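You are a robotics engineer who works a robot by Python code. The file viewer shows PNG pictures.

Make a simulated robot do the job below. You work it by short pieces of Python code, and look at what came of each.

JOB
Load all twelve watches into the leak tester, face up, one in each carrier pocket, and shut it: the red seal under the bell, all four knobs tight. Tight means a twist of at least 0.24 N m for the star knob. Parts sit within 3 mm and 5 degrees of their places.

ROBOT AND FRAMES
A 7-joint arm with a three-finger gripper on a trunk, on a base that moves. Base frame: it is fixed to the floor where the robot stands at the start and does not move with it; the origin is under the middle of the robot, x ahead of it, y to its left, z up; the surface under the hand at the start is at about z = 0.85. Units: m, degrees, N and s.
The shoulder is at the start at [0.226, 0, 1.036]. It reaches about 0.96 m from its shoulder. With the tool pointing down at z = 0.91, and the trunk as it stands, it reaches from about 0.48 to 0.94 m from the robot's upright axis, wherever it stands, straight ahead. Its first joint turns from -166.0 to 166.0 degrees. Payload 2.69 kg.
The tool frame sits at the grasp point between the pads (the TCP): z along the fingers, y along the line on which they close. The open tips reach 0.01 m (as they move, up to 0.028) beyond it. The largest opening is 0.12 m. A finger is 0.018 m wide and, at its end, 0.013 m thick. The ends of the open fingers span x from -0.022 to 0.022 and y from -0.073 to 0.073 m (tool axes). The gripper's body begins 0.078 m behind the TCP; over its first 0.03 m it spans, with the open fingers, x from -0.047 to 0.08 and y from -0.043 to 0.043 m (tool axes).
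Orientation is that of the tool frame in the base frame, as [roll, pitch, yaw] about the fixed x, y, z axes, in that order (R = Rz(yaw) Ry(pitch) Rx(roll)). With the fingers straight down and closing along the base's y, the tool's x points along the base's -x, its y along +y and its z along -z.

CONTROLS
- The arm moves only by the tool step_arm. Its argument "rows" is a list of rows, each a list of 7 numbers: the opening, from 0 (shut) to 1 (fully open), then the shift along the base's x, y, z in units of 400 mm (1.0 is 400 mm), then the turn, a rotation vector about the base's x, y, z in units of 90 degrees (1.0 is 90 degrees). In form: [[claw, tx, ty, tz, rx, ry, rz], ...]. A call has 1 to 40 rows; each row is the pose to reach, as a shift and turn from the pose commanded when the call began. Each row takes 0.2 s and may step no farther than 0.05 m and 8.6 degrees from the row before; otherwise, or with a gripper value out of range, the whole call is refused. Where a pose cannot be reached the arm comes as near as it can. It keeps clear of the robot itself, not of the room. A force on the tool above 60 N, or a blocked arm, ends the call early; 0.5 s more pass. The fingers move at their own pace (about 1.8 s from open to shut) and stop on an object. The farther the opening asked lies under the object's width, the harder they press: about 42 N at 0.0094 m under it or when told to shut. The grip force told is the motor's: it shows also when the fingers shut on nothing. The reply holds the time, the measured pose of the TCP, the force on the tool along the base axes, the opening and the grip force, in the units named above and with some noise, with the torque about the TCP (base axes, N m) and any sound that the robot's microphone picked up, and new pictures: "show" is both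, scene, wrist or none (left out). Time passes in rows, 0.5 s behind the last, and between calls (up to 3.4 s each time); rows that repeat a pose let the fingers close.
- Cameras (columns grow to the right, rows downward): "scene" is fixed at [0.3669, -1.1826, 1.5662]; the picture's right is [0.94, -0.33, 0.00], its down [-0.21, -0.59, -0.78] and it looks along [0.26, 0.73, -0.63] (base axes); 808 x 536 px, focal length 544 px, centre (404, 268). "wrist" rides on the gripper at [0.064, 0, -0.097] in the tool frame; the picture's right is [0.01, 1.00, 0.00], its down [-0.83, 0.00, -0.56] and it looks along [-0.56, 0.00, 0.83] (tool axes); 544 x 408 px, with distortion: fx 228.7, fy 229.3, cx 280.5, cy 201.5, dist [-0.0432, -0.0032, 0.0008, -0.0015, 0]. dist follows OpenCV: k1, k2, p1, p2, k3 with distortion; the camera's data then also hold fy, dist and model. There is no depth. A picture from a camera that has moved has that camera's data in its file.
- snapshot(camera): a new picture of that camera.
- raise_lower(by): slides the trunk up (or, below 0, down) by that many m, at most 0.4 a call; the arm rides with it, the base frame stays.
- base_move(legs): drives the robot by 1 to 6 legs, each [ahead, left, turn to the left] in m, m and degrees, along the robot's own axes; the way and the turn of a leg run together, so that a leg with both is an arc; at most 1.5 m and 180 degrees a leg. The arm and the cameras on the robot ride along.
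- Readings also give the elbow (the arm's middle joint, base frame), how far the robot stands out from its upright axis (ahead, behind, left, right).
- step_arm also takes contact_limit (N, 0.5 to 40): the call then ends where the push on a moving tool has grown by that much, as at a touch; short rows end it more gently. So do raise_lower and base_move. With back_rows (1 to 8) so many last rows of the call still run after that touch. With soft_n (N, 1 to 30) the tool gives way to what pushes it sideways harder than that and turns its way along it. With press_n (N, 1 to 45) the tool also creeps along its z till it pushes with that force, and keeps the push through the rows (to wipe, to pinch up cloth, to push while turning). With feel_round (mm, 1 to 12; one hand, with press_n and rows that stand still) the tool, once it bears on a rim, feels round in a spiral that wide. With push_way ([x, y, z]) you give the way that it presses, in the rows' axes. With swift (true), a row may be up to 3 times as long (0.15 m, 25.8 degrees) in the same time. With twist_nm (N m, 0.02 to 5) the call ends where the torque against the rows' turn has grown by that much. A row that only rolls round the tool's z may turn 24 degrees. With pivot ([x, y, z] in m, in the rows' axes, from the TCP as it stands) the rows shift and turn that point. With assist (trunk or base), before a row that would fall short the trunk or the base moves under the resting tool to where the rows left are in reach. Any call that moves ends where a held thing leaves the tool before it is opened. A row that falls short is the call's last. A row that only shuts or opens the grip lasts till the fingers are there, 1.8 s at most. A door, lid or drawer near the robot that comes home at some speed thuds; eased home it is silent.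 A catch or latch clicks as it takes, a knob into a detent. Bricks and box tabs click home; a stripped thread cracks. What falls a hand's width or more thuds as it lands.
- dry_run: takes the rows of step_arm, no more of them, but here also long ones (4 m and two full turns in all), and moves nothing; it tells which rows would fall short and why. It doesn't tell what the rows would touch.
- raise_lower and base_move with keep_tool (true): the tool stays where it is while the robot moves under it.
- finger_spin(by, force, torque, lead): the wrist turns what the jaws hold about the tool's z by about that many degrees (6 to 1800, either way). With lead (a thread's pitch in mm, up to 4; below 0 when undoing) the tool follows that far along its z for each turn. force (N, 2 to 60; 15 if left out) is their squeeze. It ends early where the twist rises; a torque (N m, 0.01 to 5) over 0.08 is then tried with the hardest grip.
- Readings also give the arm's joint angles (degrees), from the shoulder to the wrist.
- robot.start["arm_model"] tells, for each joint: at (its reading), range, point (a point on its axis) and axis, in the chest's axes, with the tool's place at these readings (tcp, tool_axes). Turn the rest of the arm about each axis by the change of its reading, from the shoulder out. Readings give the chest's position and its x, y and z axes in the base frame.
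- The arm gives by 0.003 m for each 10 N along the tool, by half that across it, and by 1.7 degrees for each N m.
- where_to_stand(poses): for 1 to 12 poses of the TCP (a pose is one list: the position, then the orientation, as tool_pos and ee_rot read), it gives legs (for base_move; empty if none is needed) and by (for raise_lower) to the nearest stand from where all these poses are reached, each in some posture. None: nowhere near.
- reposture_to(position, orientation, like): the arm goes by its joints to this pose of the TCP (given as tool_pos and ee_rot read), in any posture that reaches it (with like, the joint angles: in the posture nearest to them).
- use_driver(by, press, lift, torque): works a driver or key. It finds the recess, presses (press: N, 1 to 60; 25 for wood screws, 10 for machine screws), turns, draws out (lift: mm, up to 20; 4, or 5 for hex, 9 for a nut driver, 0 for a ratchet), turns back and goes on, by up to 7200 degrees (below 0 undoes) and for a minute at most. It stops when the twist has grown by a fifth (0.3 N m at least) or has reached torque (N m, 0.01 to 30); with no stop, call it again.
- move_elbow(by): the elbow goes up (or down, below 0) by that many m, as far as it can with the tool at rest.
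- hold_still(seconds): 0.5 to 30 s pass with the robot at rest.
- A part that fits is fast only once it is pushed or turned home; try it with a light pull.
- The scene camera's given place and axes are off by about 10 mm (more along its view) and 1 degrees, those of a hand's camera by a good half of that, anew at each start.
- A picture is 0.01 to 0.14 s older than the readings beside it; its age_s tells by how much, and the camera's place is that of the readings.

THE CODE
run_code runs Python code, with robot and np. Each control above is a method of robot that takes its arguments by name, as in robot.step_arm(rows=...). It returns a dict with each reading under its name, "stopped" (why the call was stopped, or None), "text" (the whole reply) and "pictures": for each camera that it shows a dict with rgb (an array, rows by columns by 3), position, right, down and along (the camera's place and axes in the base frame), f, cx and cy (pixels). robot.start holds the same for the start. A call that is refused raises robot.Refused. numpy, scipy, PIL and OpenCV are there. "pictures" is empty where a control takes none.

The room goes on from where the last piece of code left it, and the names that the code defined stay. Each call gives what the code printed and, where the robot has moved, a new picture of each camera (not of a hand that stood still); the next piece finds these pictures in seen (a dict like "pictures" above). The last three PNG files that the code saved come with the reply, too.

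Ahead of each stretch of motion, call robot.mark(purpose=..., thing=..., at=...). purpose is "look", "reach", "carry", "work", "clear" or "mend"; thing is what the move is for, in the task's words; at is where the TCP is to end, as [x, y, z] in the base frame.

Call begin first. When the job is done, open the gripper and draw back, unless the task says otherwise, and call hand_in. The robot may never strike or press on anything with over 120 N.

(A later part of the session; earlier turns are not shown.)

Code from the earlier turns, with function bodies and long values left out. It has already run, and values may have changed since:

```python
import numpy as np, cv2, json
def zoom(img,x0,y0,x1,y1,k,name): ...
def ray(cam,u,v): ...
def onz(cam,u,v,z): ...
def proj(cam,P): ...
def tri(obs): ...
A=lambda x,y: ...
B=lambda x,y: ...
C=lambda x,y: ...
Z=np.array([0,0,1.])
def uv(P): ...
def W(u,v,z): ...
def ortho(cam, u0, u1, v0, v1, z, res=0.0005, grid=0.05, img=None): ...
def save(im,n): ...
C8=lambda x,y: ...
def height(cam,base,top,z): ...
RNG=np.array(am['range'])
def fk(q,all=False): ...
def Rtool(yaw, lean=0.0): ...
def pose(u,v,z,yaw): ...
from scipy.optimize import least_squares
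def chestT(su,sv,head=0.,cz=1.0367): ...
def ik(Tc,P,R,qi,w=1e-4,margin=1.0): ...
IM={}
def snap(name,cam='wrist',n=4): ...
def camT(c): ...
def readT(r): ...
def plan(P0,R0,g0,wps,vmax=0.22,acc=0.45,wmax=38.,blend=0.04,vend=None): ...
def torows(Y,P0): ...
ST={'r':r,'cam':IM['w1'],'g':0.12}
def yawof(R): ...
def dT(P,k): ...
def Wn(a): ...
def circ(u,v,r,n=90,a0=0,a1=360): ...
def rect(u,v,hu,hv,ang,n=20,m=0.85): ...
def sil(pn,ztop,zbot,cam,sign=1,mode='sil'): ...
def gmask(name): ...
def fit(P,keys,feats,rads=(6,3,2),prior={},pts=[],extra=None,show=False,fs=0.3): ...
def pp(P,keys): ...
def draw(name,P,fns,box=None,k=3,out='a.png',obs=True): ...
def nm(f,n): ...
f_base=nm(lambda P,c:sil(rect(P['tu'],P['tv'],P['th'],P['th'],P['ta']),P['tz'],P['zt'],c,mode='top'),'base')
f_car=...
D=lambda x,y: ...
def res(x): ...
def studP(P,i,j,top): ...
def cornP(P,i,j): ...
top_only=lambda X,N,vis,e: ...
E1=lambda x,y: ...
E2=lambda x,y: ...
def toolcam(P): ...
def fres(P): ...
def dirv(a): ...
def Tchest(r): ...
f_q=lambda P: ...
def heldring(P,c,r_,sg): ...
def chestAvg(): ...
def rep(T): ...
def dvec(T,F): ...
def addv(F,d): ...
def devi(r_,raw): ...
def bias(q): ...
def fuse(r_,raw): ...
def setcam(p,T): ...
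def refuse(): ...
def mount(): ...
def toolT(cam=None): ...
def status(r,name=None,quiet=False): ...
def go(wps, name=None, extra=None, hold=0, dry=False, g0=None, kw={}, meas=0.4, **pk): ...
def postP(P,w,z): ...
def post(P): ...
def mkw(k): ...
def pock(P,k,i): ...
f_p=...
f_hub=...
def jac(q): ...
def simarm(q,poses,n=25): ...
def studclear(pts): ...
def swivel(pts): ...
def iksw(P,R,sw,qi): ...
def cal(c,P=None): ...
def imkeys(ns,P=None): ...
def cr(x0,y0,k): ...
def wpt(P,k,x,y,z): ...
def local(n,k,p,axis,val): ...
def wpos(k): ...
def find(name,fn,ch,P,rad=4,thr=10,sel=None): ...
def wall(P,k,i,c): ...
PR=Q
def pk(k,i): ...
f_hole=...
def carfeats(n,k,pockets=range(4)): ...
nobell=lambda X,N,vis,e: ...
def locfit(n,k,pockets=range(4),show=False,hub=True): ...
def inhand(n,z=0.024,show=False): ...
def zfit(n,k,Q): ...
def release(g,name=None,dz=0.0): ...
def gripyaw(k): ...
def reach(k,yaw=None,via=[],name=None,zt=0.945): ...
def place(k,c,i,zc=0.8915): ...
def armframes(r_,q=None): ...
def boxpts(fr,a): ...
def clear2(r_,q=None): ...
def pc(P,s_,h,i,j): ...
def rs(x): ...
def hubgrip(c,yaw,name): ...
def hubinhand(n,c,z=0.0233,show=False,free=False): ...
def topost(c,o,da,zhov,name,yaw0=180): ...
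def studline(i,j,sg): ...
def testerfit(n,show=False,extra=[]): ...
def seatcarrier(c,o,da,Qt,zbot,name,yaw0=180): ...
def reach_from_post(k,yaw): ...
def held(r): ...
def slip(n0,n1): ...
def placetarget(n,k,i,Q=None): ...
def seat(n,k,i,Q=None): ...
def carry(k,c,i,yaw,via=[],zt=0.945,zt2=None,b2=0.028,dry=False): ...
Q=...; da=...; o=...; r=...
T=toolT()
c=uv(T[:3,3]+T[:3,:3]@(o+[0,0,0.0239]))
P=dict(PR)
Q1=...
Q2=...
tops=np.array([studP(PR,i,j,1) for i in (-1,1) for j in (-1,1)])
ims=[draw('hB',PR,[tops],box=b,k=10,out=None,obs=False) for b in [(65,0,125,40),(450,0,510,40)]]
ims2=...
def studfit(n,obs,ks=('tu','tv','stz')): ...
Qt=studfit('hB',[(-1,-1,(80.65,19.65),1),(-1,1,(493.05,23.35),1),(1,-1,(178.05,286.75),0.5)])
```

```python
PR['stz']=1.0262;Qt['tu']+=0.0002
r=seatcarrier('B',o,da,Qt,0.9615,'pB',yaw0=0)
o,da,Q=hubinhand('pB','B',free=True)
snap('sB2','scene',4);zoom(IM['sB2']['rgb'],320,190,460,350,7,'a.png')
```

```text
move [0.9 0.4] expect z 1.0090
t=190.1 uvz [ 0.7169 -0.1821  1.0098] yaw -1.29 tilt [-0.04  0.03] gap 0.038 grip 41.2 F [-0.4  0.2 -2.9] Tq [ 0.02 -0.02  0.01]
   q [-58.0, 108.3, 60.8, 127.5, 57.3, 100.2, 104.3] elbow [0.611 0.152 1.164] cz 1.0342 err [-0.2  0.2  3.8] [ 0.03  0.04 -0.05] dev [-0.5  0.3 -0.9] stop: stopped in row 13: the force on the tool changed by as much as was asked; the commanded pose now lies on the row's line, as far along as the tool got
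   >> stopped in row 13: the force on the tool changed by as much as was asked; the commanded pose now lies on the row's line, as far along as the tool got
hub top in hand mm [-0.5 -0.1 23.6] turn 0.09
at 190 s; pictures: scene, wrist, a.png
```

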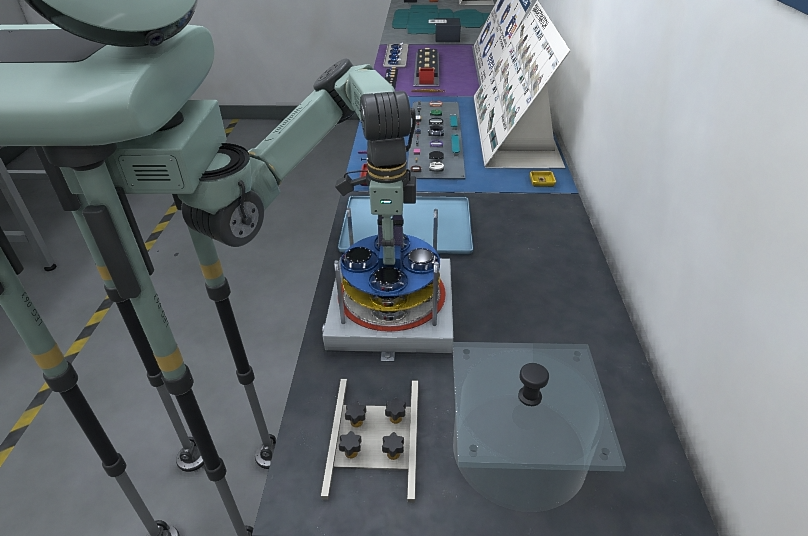

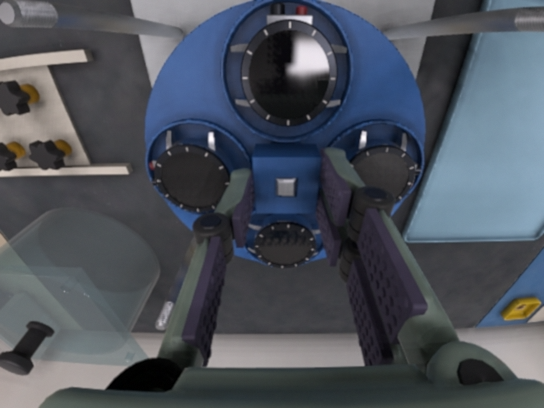

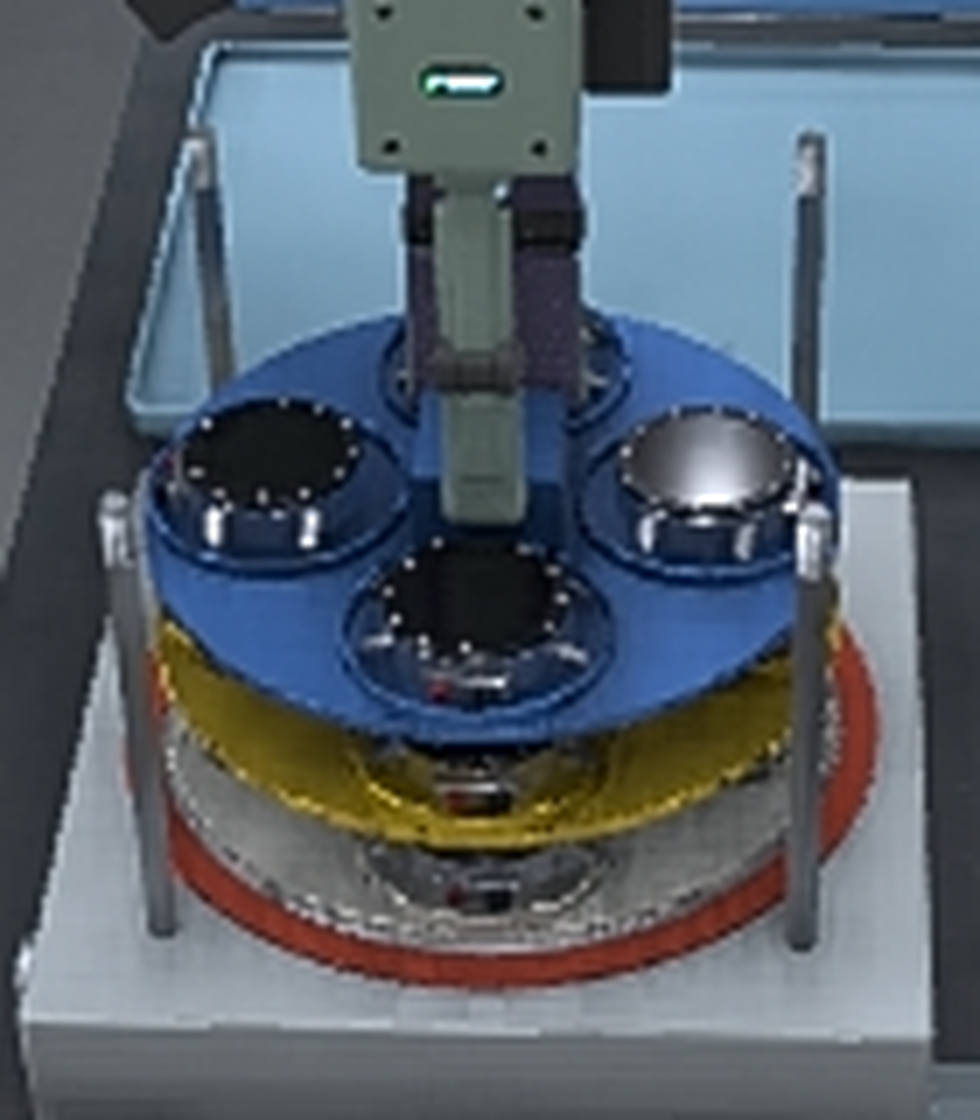

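```python
robot.mark(purpose='clear',thing='blue carrier',at=list(toolT()[:3,3]))
r=release(0.048,'rB',dz=0.0005)
snap('sC','scene',16)
def enh(img,box,k,name,lo=1,hi=99):
    x0,y0,x1,y1=box;c=img[y0:y1,x0:x1].astype(float);a,b=np.percentile(c,[lo,hi]);c=np.clip((c-a)/(b-a),0,1)*255
    im=cv2.resize(c.astype(np.uint8),None,fx=k,fy=k,interpolation=cv2.INTER_CUBIC)
    if name: save(im,name)
    return im
enh(IM['sC']['rgb'],(445,335,635,520),7,'a.png');enh(IM['hB']['rgb'],(0,190,180,360),7,'b.png',1,90);enh(IM['rB']['rgb'],(0,200,180,380),7,'c.png',1,90);
```

```text
t=190.7 uvz [ 0.7171 -0.182   1.0098] yaw -1.27 tilt [0.03 0.04] gap 0.0473 grip 0.1 F [ 0.6 -0.2 -0.5] Tq [-0.01  0.01  0.01]
   q [-58.0, 108.3, 60.8, 127.5, 57.4, 100.2, 104.3] elbow [0.611 0.152 1.164] cz 1.0343 err [ 0.2  0.1 -0.4] [ 0.01 -0.07  0.02] dev [-0.8  0.2 -1. ] stop: None
at 191 s; pictures: scene, wrist, a.png, b.png, c.png
```

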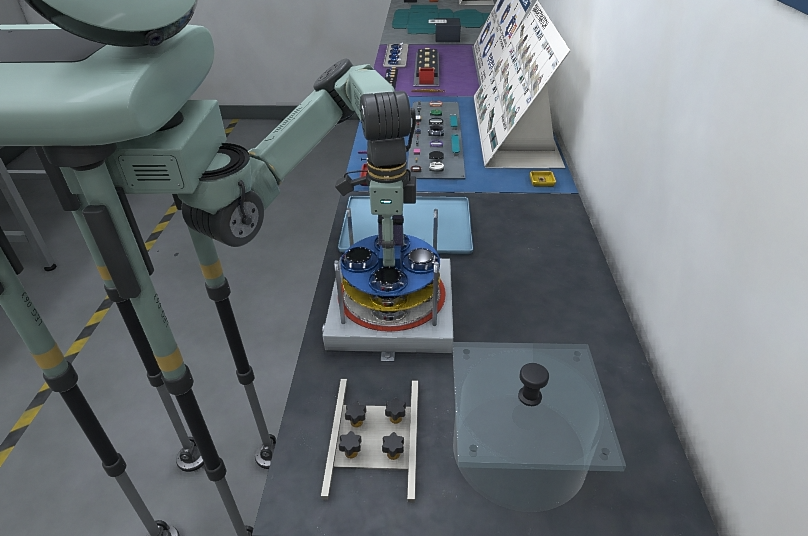

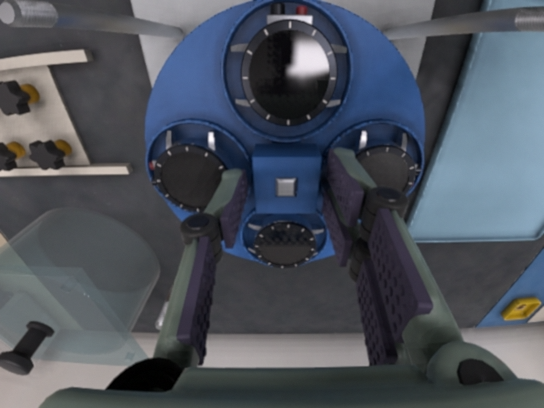

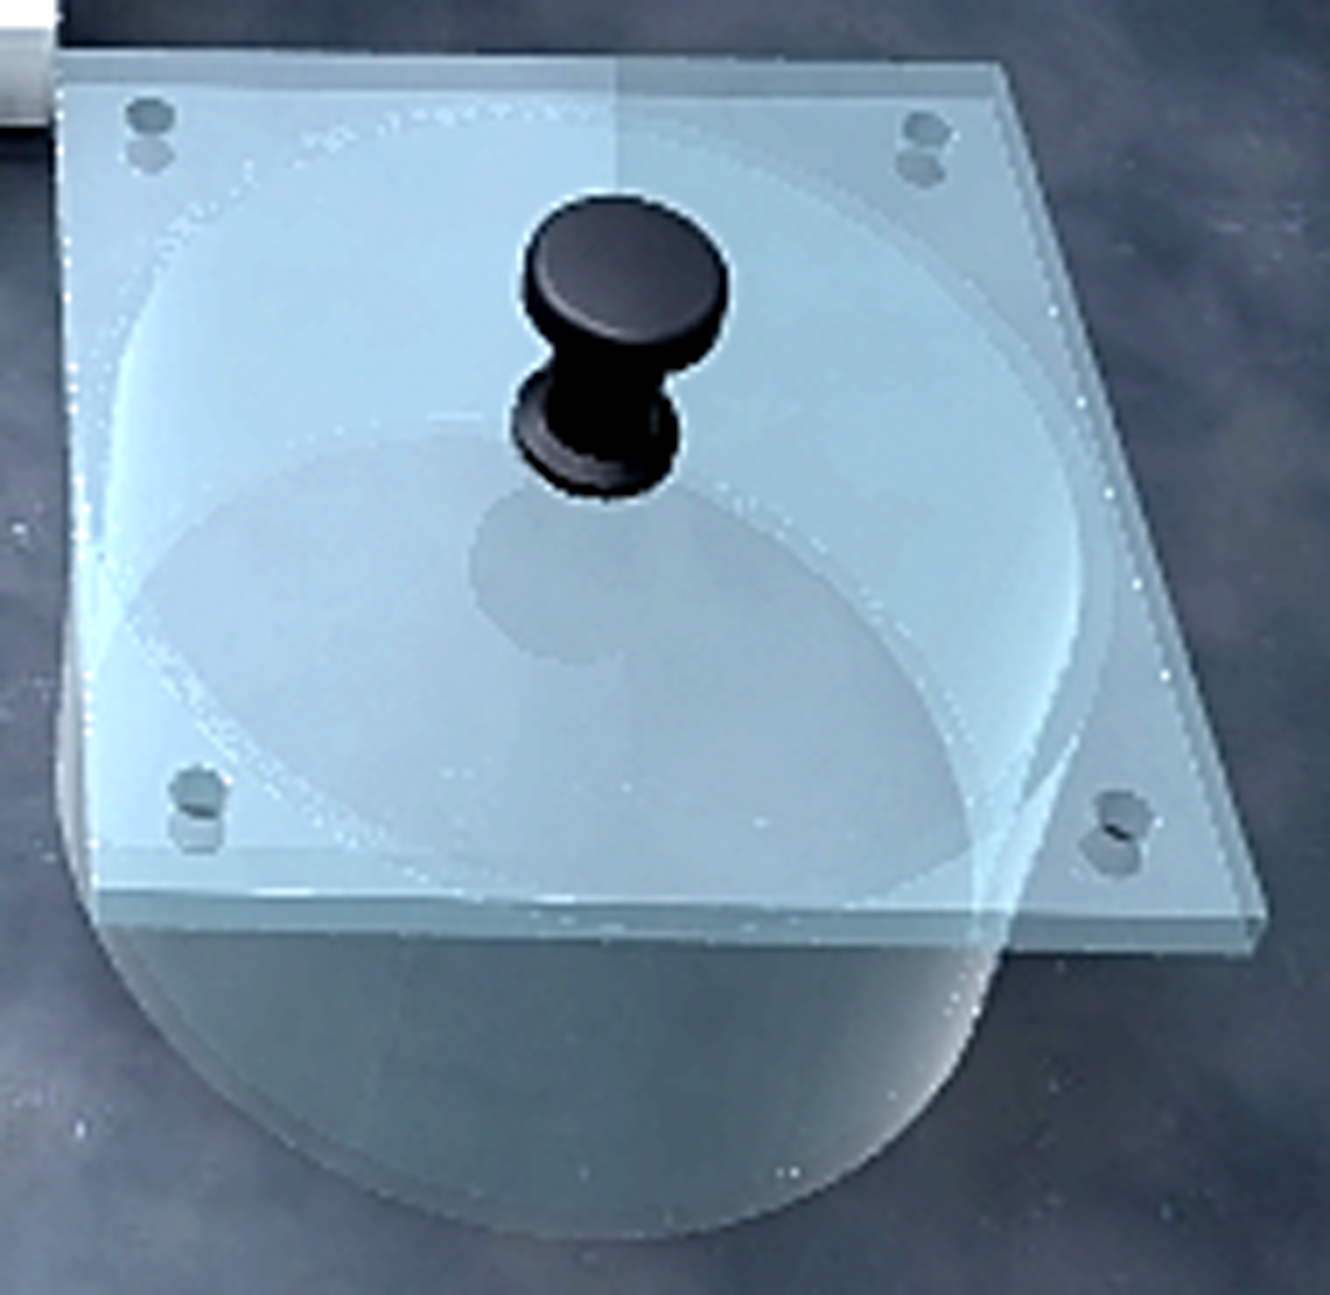

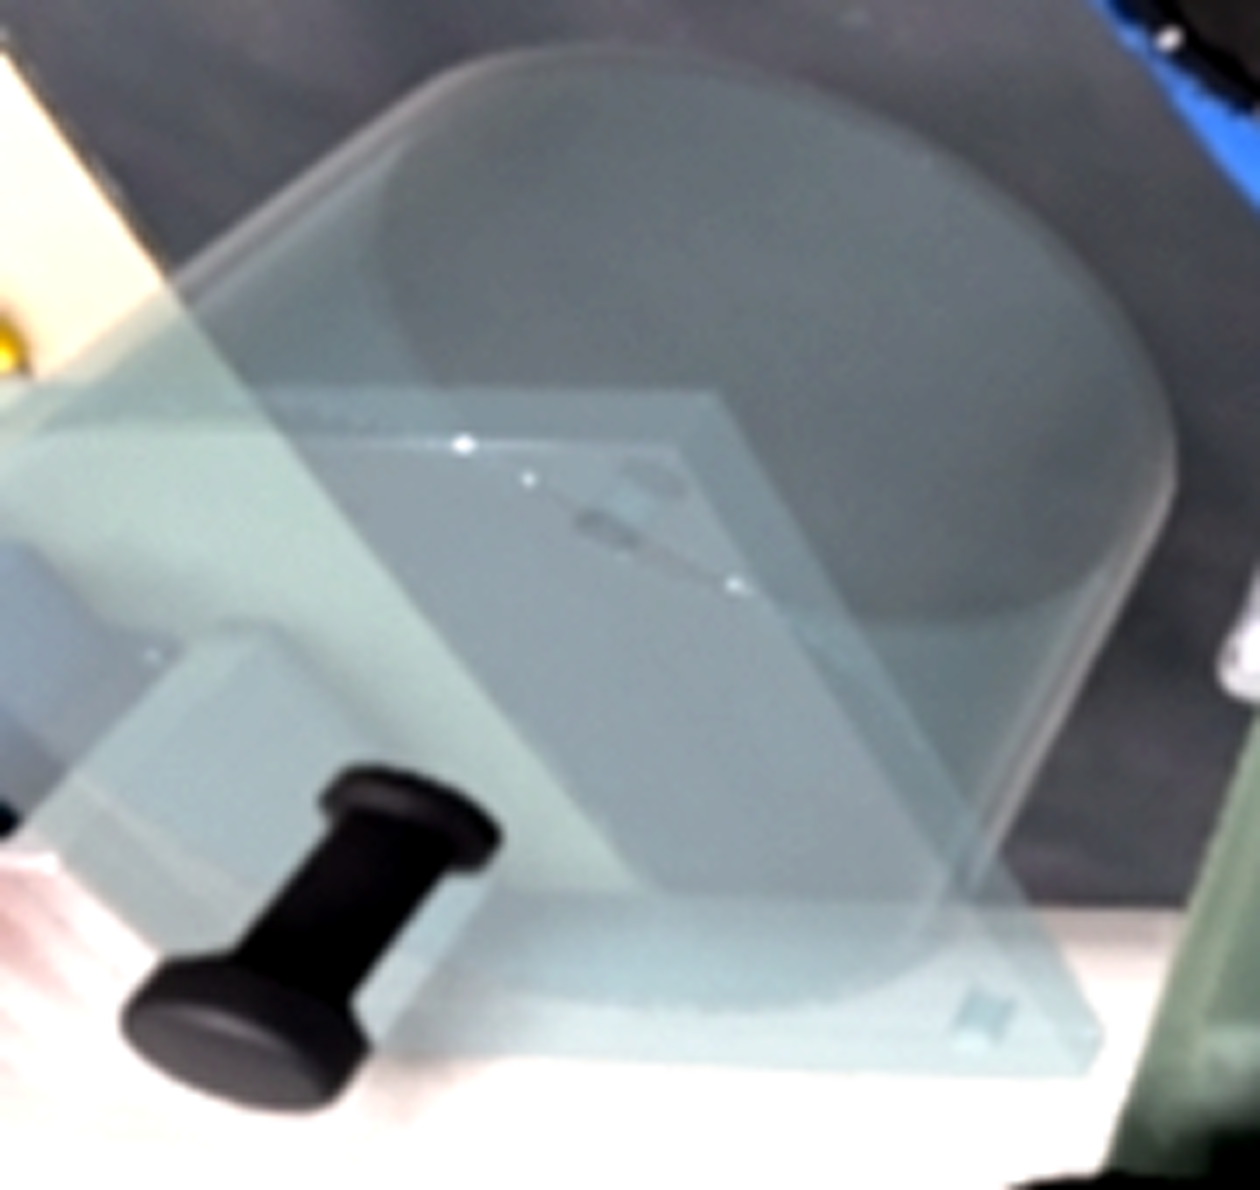

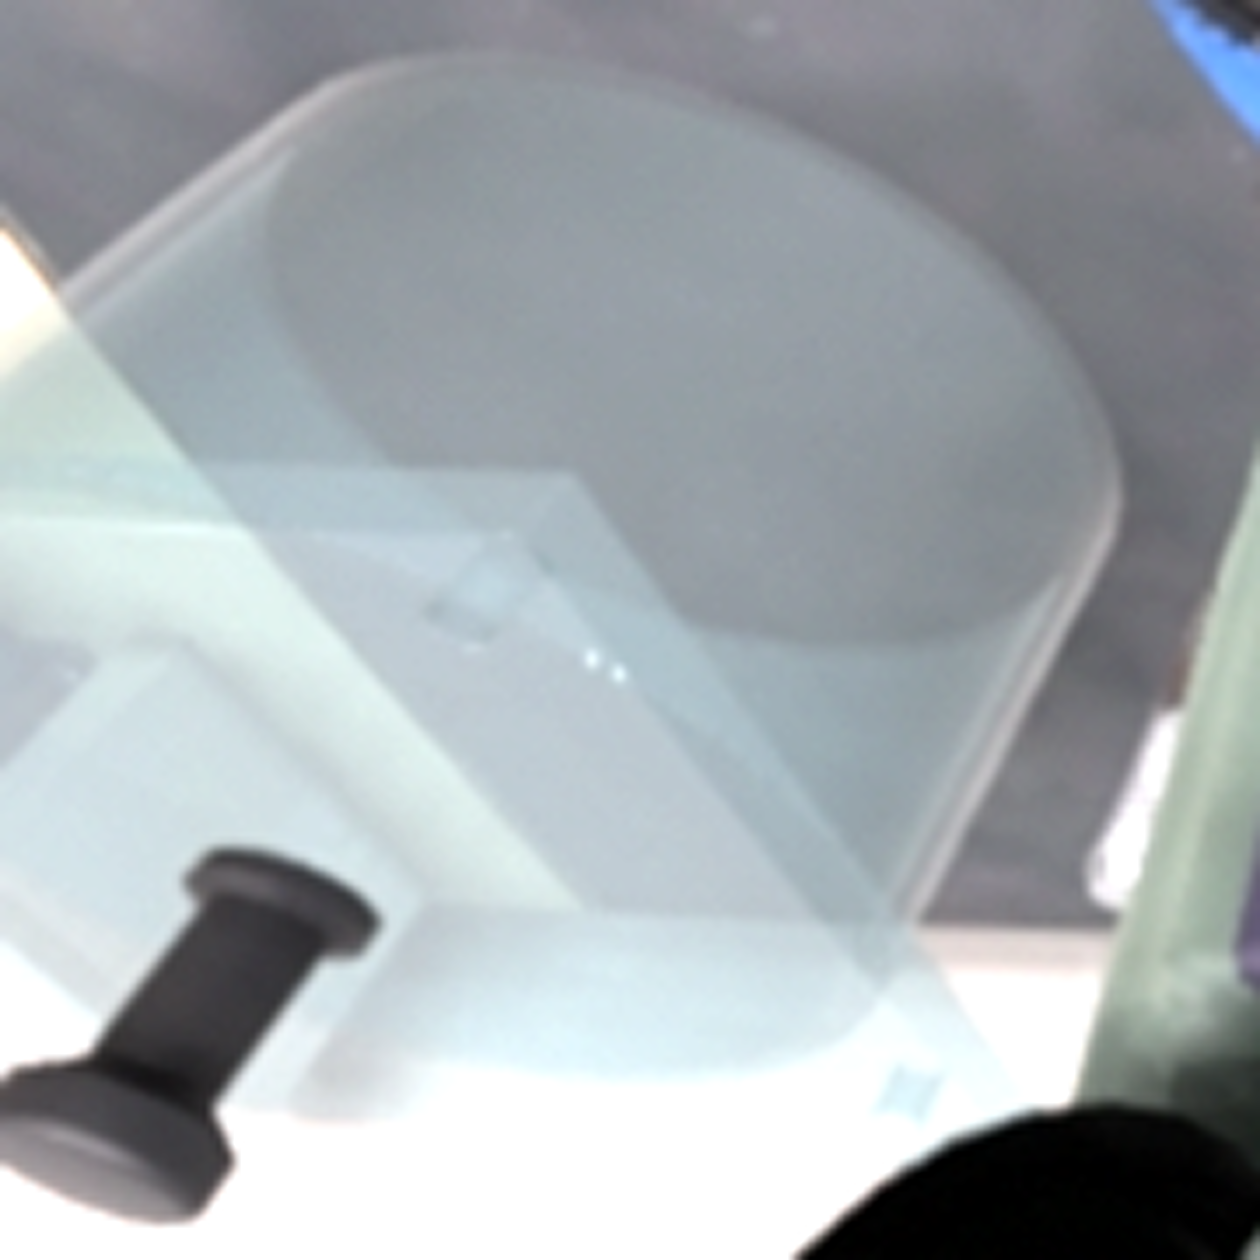

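```python
Hs,Hb,Hr=cr(445,335,7),cr(0,190,7),cr(0,200,7)
PR.update(bu=0.921,bv=-0.4835,ba=np.radians(-1),bh=0.102,bz=0.965,bt=0.01,bs=0.0818,bR=0.1,bRi=0.095,cz1=1.02,cz0=1.01,crad=0.018,nrad=0.011,frad=0.016,fh=0.003)
def bp(P,x,y,z):
    c,s_=np.cos(P['ba']),np.sin(P['ba']);return W(P['bu']+c*x-s_*y,P['bv']+s_*x+c*y,z)
def bcorner(i,j,top): return lambda P:bp(P,i*P['bh'],j*P['bh'],P['bz']-(0 if top else P['bt']))
def bhole(i,j,top): return lambda P:bp(P,i*P['bs'],j*P['bs'],P['bz']-(0 if top else P['bt']))
BP=[('sC',bcorner(-1,1,1),Hs(55,47),1),('sC',bcorner(1,1,1),Hs(1002,63),1),('sC',bcorner(1,-1,1),Hs(1268,915),1),('sC',bcorner(-1,-1,1),Hs(97,888),1),('sC',bcorner(1,-1,0),Hs(1251,953),1),('sC',bcorner(-1,-1,0),Hs(100,926),1),
('sC',bhole(-1,1,1),Hs(151,116),1.5),('sC',bhole(1,1,1),Hs(926,130),1.5),('sC',bhole(-1,-1,1),Hs(198,790),1.5),('sC',bhole(1,-1,1),Hs(1123,815),1.5),
('sC',bhole(-1,1,0),Hs(150,152),1),('sC',bhole(1,1,0),Hs(920,168),1),('sC',bhole(-1,-1,0),Hs(196,830),1),('sC',bhole(1,-1,0),Hs(1112,853),1),
('hB',bcorner(-1,1,1),Hb(677,449),1),('hB',bcorner(-1,1,0),Hb(715,393),1),('hB',bcorner(1,1,1),Hb(1087,1075),1),('hB',bcorner(1,1,0),Hb(1103,1032),1),('hB',bhole(-1,1,1),Hb(607,532),1),('hB',bhole(-1,1,0),Hb(652,480),1),
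('rB',bcorner(-1,1,1),Hr(510,534),1),('rB',bcorner(-1,1,0),Hr(575,474),1),
('sC',lambda P:bp(P,0,0,P['cz1']),Hs(626,268),1),('hB',lambda P:bp(P,0,0,P['cz1']),Hb(228,1057),1)]
ks=['bu','bv','ba','bh','bz','bt','bs','cz1']
Q=fit(PR,ks,[],pts=BP,rads=(1,),show=True);pp(Q,ks);PR.update(Q);print(np.degrees(PR['ba']))
f_cap=nm(lambda P,c:sil(circ(P['bu'],P['bv'],P['crad'],48),P['cz1']-0.001,P['cz0'],c),'cap')
f_fl=nm(lambda P,c:sil(circ(P['bu'],P['bv'],P['frad'],48),P['bz']+P['fh'],P['bz'],c),'flange')
def neck(sg):
    def fn(P,c):
        a,b=W(P['bu'],P['bv'],P['bz']+0.008),W(P['bu'],P['bv'],P['cz0']-0.012);X=a+np.linspace(0,1,12)[:,None]*(b-a)
        d=a-c['position'];d[2]=0;d/=np.linalg.norm(d);n=np.cross(Z,d)*sg
        return X+P['nrad']*n,np.tile(n,(len(X),1)),np.zeros(len(X),bool)
    fn.vertical=True;fn.nm='neck';return fn
f_rim=nm(lambda P,c:sil(circ(P['bu'],P['bv'],P['bR']),P['bz']-P['bt']-0.105 if False else P['zt'],0,c,mode='top'),'rim')
f_rimi=nm(lambda P,c:sil(circ(P['bu'],P['bv'],P['bRi']),P['zt'],0,c,-1,mode='top'),'rimi')
ks2=['crad','cz0','nrad','frad','fh']
Q=fit(PR,ks2,[(n,f,'dark',12) for n in ('sC','hB','rB') for f in (f_cap,f_fl,neck(1),neck(-1))],rads=(3,2,1.5));pp(Q,ks2);PR.update(Q)
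Q=fit(PR,['bR'],[(n,f_rim,'lum',2,lambda X,N,vis,e:vis) for n in ('sC','hB','rB','w3','h31')],rads=(3,2),show=True);pp(Q,['bR']);PR.update(Q)
Q=fit(PR,['bRi'],[(n,f_rimi,'lum',1.5,lambda X,N,vis,e:vis) for n in ('sC','hB','rB','w3','h31')],rads=(3,2),show=True);pp(Q,['bRi']);PR.update(Q)
draw('hB',PR,[f_cap,f_fl,neck(1),neck(-1),f_rim,f_rimi],box=(0,190,180,360),k=7,out='a.png',obs=False);
draw('sC',PR,[f_cap,f_fl,neck(1),neck(-1),f_rim,f_rimi],box=(445,335,635,520),k=6,out='b.png',obs=False);
```

```text
pt sC [0.32 0.05]
   pt sC [-0.12  0.24]
   pt sC [-0.15  0.25]
   pt sC [-0.19 -0.31]
   pt sC [0.02 0.06]
   pt sC [-1.08 -0.51]
   pt sC [ 0.17 -0.06]
   pt sC [0.39 0.05]
   pt sC [0.35 0.12]
   pt sC [ 0.22 -0.09]
   pt sC [-0.14  0.08]
   pt sC [-0.19 -0.08]
   pt sC [ 0.03 -0.33]
   pt sC [-0.2  -0.25]
   pt hB [-1.46 -0.75]
   pt hB [-0.25 -0.38]
   pt hB [0.01 1.22]
   pt hB [ 0.72 -0.05]
   pt hB [ 0.06 -0.38]
   pt hB [ 0.18 -0.62]
   pt rB [0.75 0.8 ]
   pt rB [-0.52  0.01]
   pt sC [0.34 0.15]
   pt hB [-0.22 -0.08]
bu=0.9214(0.1) bv=-0.4880(0.1) ba=-0.0141(1.0) bh=0.1014(0.1) bz=0.9676(0.2) bt=0.0115(0.3) bs=0.0818(0.1) cz1=1.0160(0.3)
-0.8088534959699293
crad=0.0187(0.1) cz0=1.0078(0.1) nrad=0.0105(0.1) frad=0.0154(0.1) fh=0.0041(0.1)
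   sC rim 39 med 0.25 mad 0.28
   hB rim 32 med 0.01 mad 0.14
   rB rim 33 med -0.20 mad 0.33
   w3 rim 29 med -0.80 mad 0.83
   h31 rim 26 med -0.05 mad 0.27
bR=0.1008(0.1)
   sC rimi 38 med 0.33 mad 0.39
   hB rimi 40 med 0.29 mad 0.43
   rB rimi 43 med -0.24 mad 0.40
   w3 rimi 40 med -0.65 mad 0.80
   h31 rimi 37 med -0.50 mad 0.57
bRi=0.0925(0.1)
at 191 s; pictures: a.png, b.png
```

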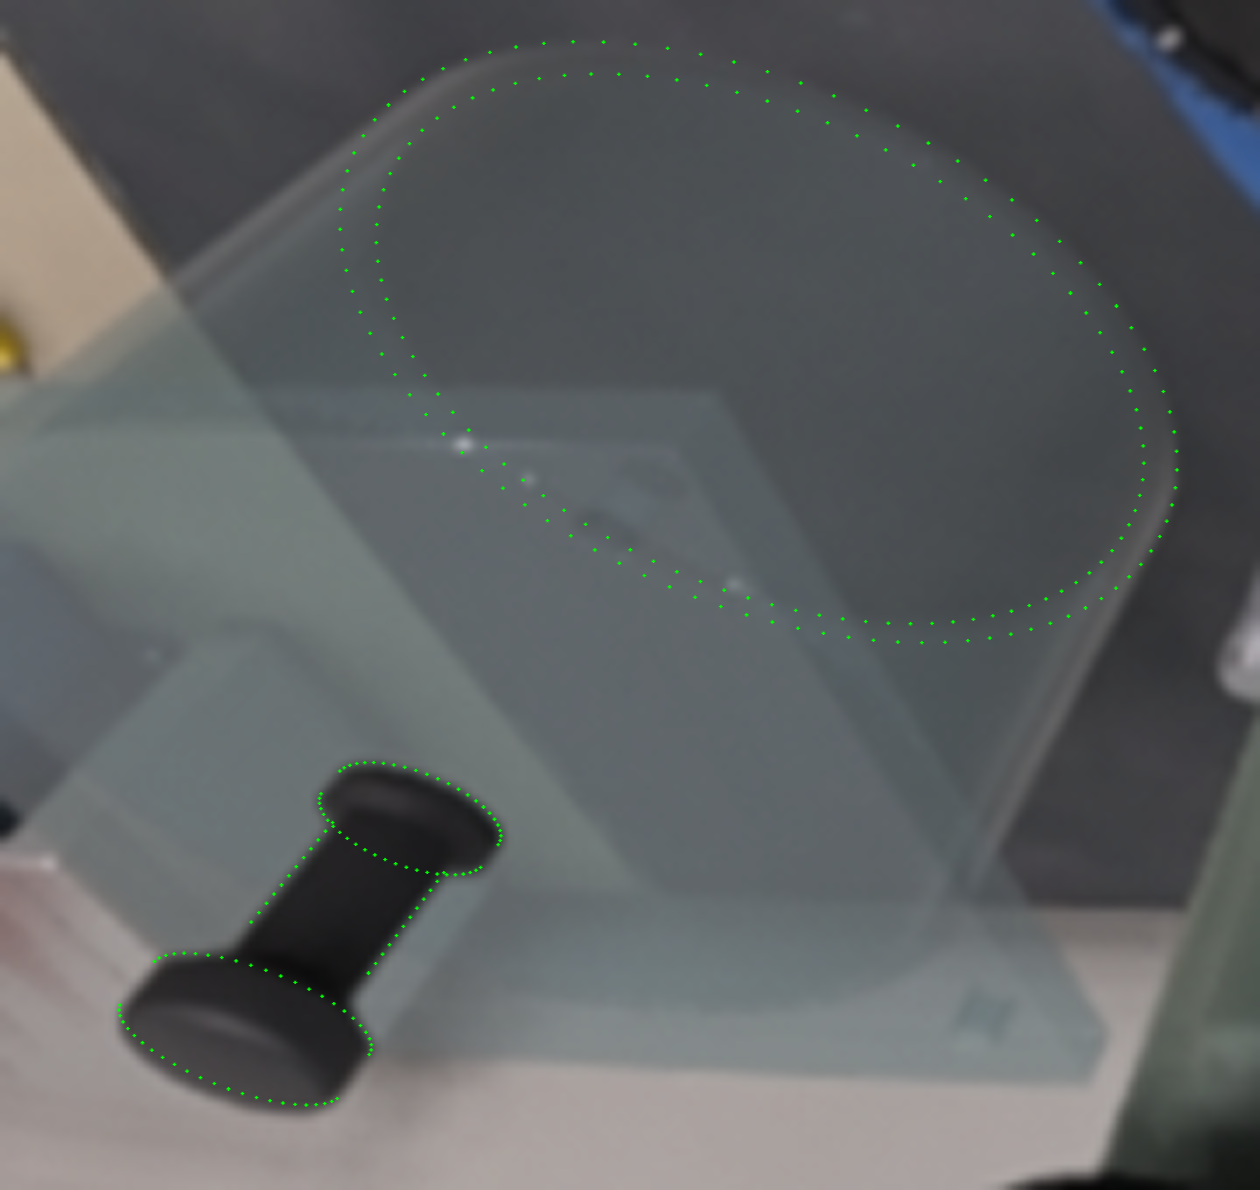

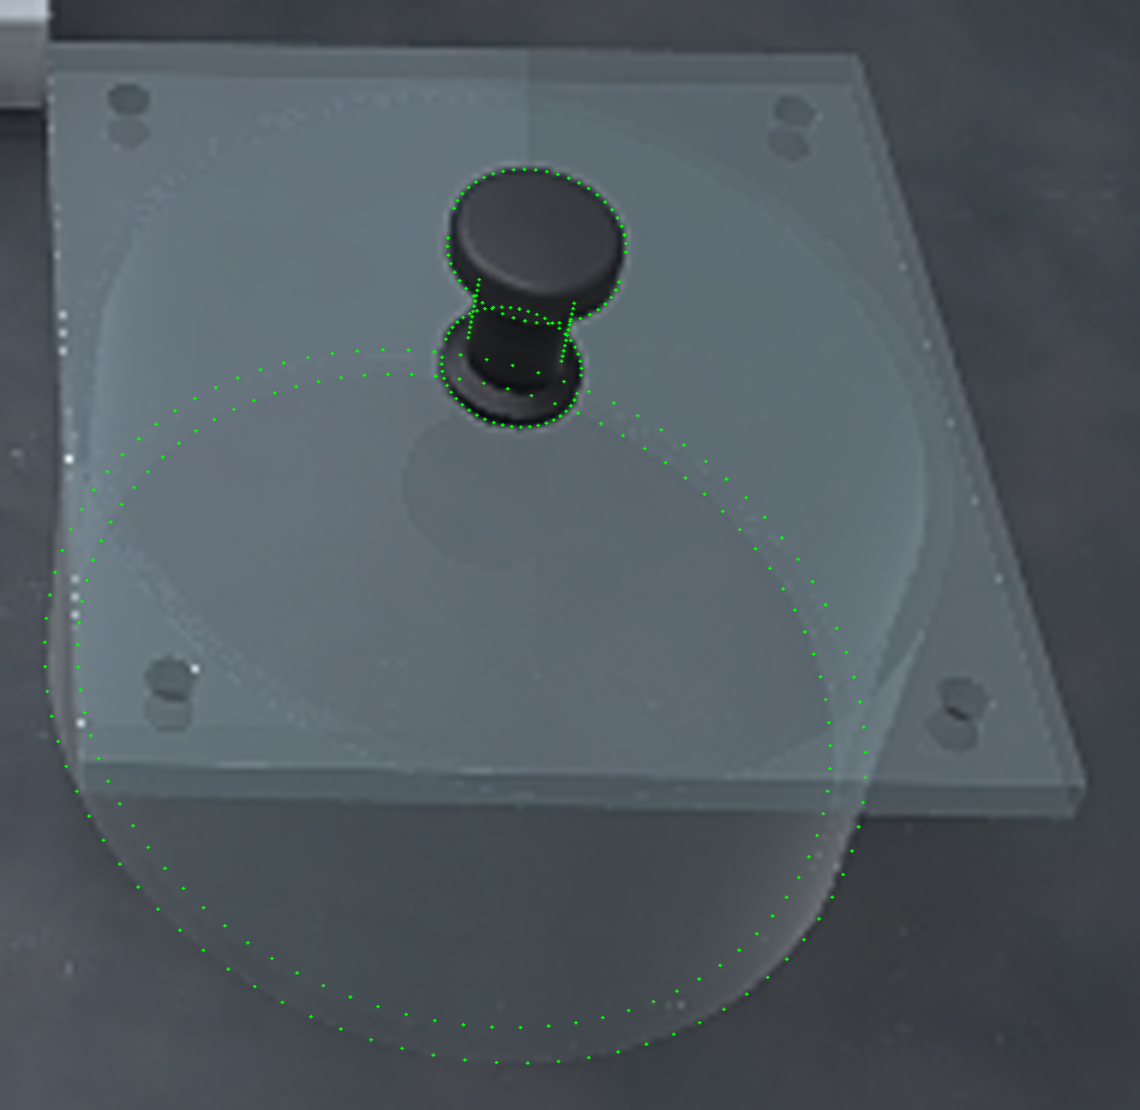

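```python
Tc=Tchest(ST['r']);qn=np.array(ST['r']['joint angles'])
def best(P,R,qi):
    Td=np.eye(4);Td[:3,:3]=R;Td[:3,3]=P;Td=np.linalg.inv(Tc)@Td
    def f(q):
        m=np.minimum(q-RNG[:,0],RNG[:,1]-q);return np.r_[30*dvec(Td,fk(q)),0.02*np.exp(-m/5)]
    r_=least_squares(f,qi,x_scale=50,max_nfev=80);q=r_.x;return q,np.minimum(q-RNG[:,0],RNG[:,1]-q).min()
for yaw,lean in [(0,0),(-20,12),(-35,12),(90,-10),(105,-10),(120,-10),(120,-14),(135,-12),(150,-12)]:
    out=[]
    for P_ in [(0.9214,-0.488,1.007),(0.86,-0.39,1.195),(0.717,-0.182,1.197),(0.717,-0.182,1.047)]:
        qi=np.array([-40,115,65,95,55,105,115-yaw]);q,m=best(W(*P_),Rtool(yaw,lean),qi);out.append('q2 %.0f q4 %.0f q6 %.0f q7 %.0f m %.1f'%(q[1],q[3],q[5],q[6],m))
    print(yaw,lean,' | '.join(out))
print(uv(Rtool(120,-10)[:,2]),uv(Rtool(120,-10)[:,0]))
```

```text
0 0 q2 110 q4 56 q6 102 q7 116 m 13.5 | q2 126 q4 59 q6 117 q7 116 m -2.1 | q2 124 q4 102 q6 115 q7 110 m -0.3 | q2 111 q4 123 q6 103 q7 104 m 12.4
-20 12 q2 106 q4 73 q6 97 q7 127 m 17.8 | q2 121 q4 73 q6 112 q7 129 m 2.6 | q2 120 q4 109 q6 110 q7 128 m 4.1 | q2 108 q4 131 q6 98 q7 122 m 16.0
-35 12 q2 105 q4 73 q6 96 q7 142 m 19.0 | q2 120 q4 73 q6 111 q7 144 m 3.8 | q2 119 q4 108 q6 109 q7 143 m 5.3 | q2 106 q4 130 q6 97 q7 138 m 16.5
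90 -10 q2 105 q4 65 q6 96 q7 23 m 18.6 | q2 121 q4 66 q6 112 q7 22 m 3.2 | q2 119 q4 103 q6 110 q7 20 m 4.9 | q2 106 q4 125 q6 97 q7 17 m 17.6
105 -10 q2 105 q4 68 q6 96 q7 6 m 19.0 | q2 120 q4 68 q6 111 q7 6 m 3.7 | q2 119 q4 105 q6 110 q7 4 m 5.4 | q2 106 q4 126 q6 97 q7 1 m 18.0
120 -10 q2 105 q4 70 q6 96 q7 -10 m 19.0 | q2 120 q4 70 q6 111 q7 -10 m 3.7 | q2 119 q4 106 q6 110 q7 -11 m 5.3 | q2 106 q4 128 q6 97 q7 -15 m 17.8
120 -14 q2 103 q4 74 q6 94 q7 -12 m 21.2 | q2 118 q4 74 q6 109 q7 -12 m 6.0 | q2 116 q4 108 q6 107 q7 -11 m 7.6 | q2 104 q4 129 q6 95 q7 -14 m 17.6
135 -12 q2 104 q4 73 q6 95 q7 -27 m 19.6 | q2 120 q4 73 q6 111 q7 -26 m 4.4 | q2 118 q4 108 q6 109 q7 -27 m 5.9 | q2 106 q4 130 q6 96 q7 -31 m 17.1
150 -12 q2 105 q4 73 q6 96 q7 -43 m 18.6 | q2 121 q4 73 q6 111 q7 -41 m 3.4 | q2 119 q4 109 q6 110 q7 -42 m 4.9 | q2 107 q4 131 q6 98 q7 -47 m 16.3
[ 0.0868 -0.1504 -0.9848] [ 0.4924 -0.8529  0.1736]
at 191 s; pictures: none, as the robot has not moved
```

```python
LEAN=-11.
RB=Rtool(90+np.degrees(PR['ba']),LEAN)
tb=W(PR['bu'],PR['bv'],1.0075)-RB@[0,0,0.001];tbu=uv(tb);print(tbu)
robot.mark(purpose='reach',thing='bell',at=list(tb))
p=uv(toolT()[:3,3])
wp=[(W(p[0],p[1],1.085),None,0.056),(W(0.83,-0.35,1.10),Rtool(50,-6),0.058),(W(tbu[0],tbu[1],1.09),RB,0.058),(W(tbu[0],tbu[1],1.058),None,None)]
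kw=dict(vmax=0.2,acc=0.35,vend=0.2,wmax=40,blend=[0.025,0.06,0.025],meas=0.3)
go(wp,dry=True,**kw);r=go(wp,name='aL',**kw)
def bellpts(P): return np.array([f(i,j,t)(P) for f in (bcorner,bhole) for i in (-1,1) for j in (-1,1) for t in (0,1)])
draw('aL',PR,[f_cap,f_fl,f_rim,f_rimi,bellpts(PR)],k=2.5,out='a.png',obs=False);
```

```text
[ 0.9214 -0.4878  1.0085]
18 every row is in reach
t=194.7 uvz [ 0.9212 -0.4885  1.0582] yaw 89.00 tilt [  0.01 -10.88] gap 0.0566 grip 0.1 F [-0.3  0.7  0.6] Tq [-0.01 -0.    0.03]
   q [0.5, 115.1, 87.7, 58.8, 64.1, 94.8, 27.9] elbow [ 0.729 -0.155  1.187] cz 1.0339 err [-0.2 -0.7  0.2] [ 0.06 -0.2  -0.15] dev [-0.9  0.4 -1.6] stop: None
at 195 s; pictures: scene, wrist, a.png
```

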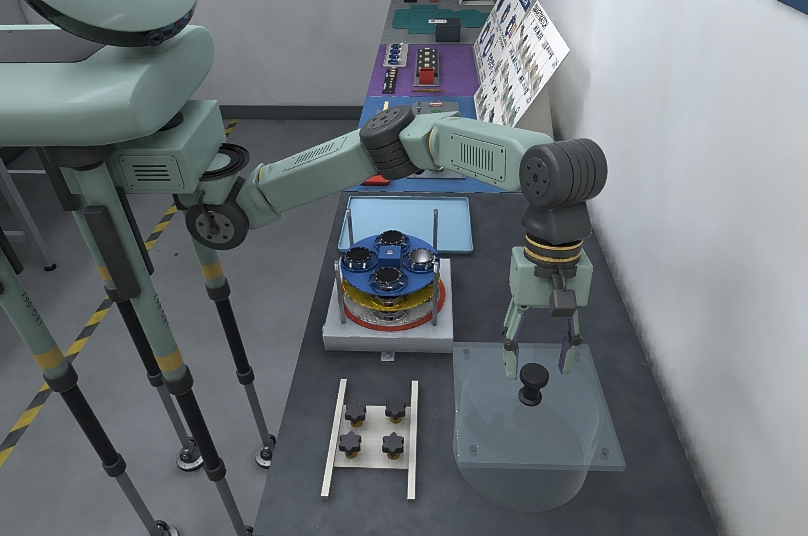

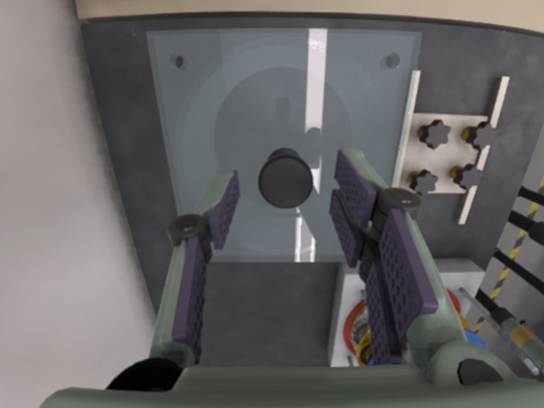

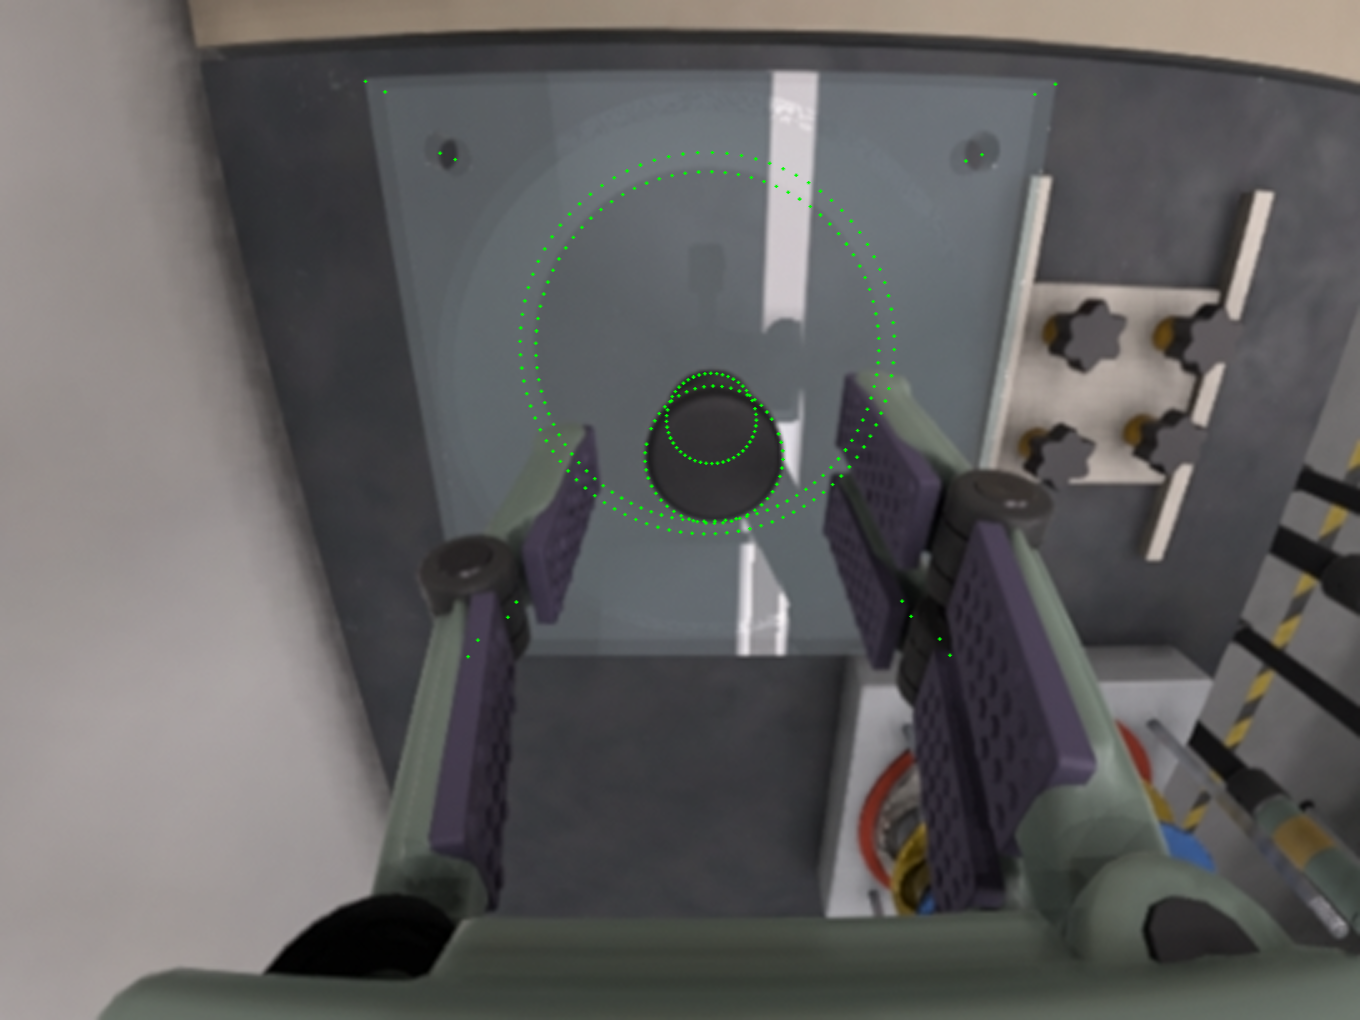

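```python
f_plate=nm(lambda P,c:sil(rect(P['bu'],P['bv'],P['bh'],P['bh'],P['ba'],24,0.95),P['bz'],P['bz']-P['bt'],c,mode='top'),'plate')
Q=fit(PR,['bu','bv','ba'],[('aL',f_cap,'dark',10),('aL',f_plate,'lum',6)],rads=(3,2),show=True);pp(Q,['bu','bv','ba'])
Q2=fit(PR,['bu','bv'],[('aL',f_cap,'dark',10)],rads=(3,2));pp(Q2,['bu','bv'])
snap('sD','scene',8)
tb=W((Q['bu']+Q2['bu'])/2,(Q['bv']+Q2['bv'])/2,1.0075)-RB@[0,0,0.001]
r=go([(tb+[0,0,0.02],RB,0.054),(tb,None,0.05)],hold=1,extra=[0.015,0.015],name='gL',vmax=0.08,acc=0.25,vend=0.1,blend=0.01,meas=0.7)
draw('gL',PR,[f_cap,f_fl,f_plate,bellpts(PR)],k=2.5,out='a.png',obs=False);
```

```text
aL cap 40 med -0.05 mad 0.25
   aL plate 61 med -0.10 mad 0.12
bu=0.9213(0.0) bv=-0.4888(0.0) ba=-0.0137(0.7)
bu=0.9212(0.1) bv=-0.4886(0.1)
t=197.3 uvz [ 0.9217 -0.4879  1.0088] yaw 88.99 tilt [  0.12 -10.8 ] gap 0.0363 grip 41.7 F [0.9 1.8 0.7] Tq [-0.05 -0.01 -0.1 ]
   q [-2.1, 111.8, 89.0, 65.3, 65.9, 89.9, 25.8] elbow [ 0.74  -0.135  1.168] cz 1.0339 err [0.5 0.6 0.3] [ 0.13 -0.31 -0.15] dev [-0.4 -0.1 -1.7] stop: None
   >> mean force: [0.01, -0.11, -0.06]
at 197 s; pictures: scene, wrist, a.png
```

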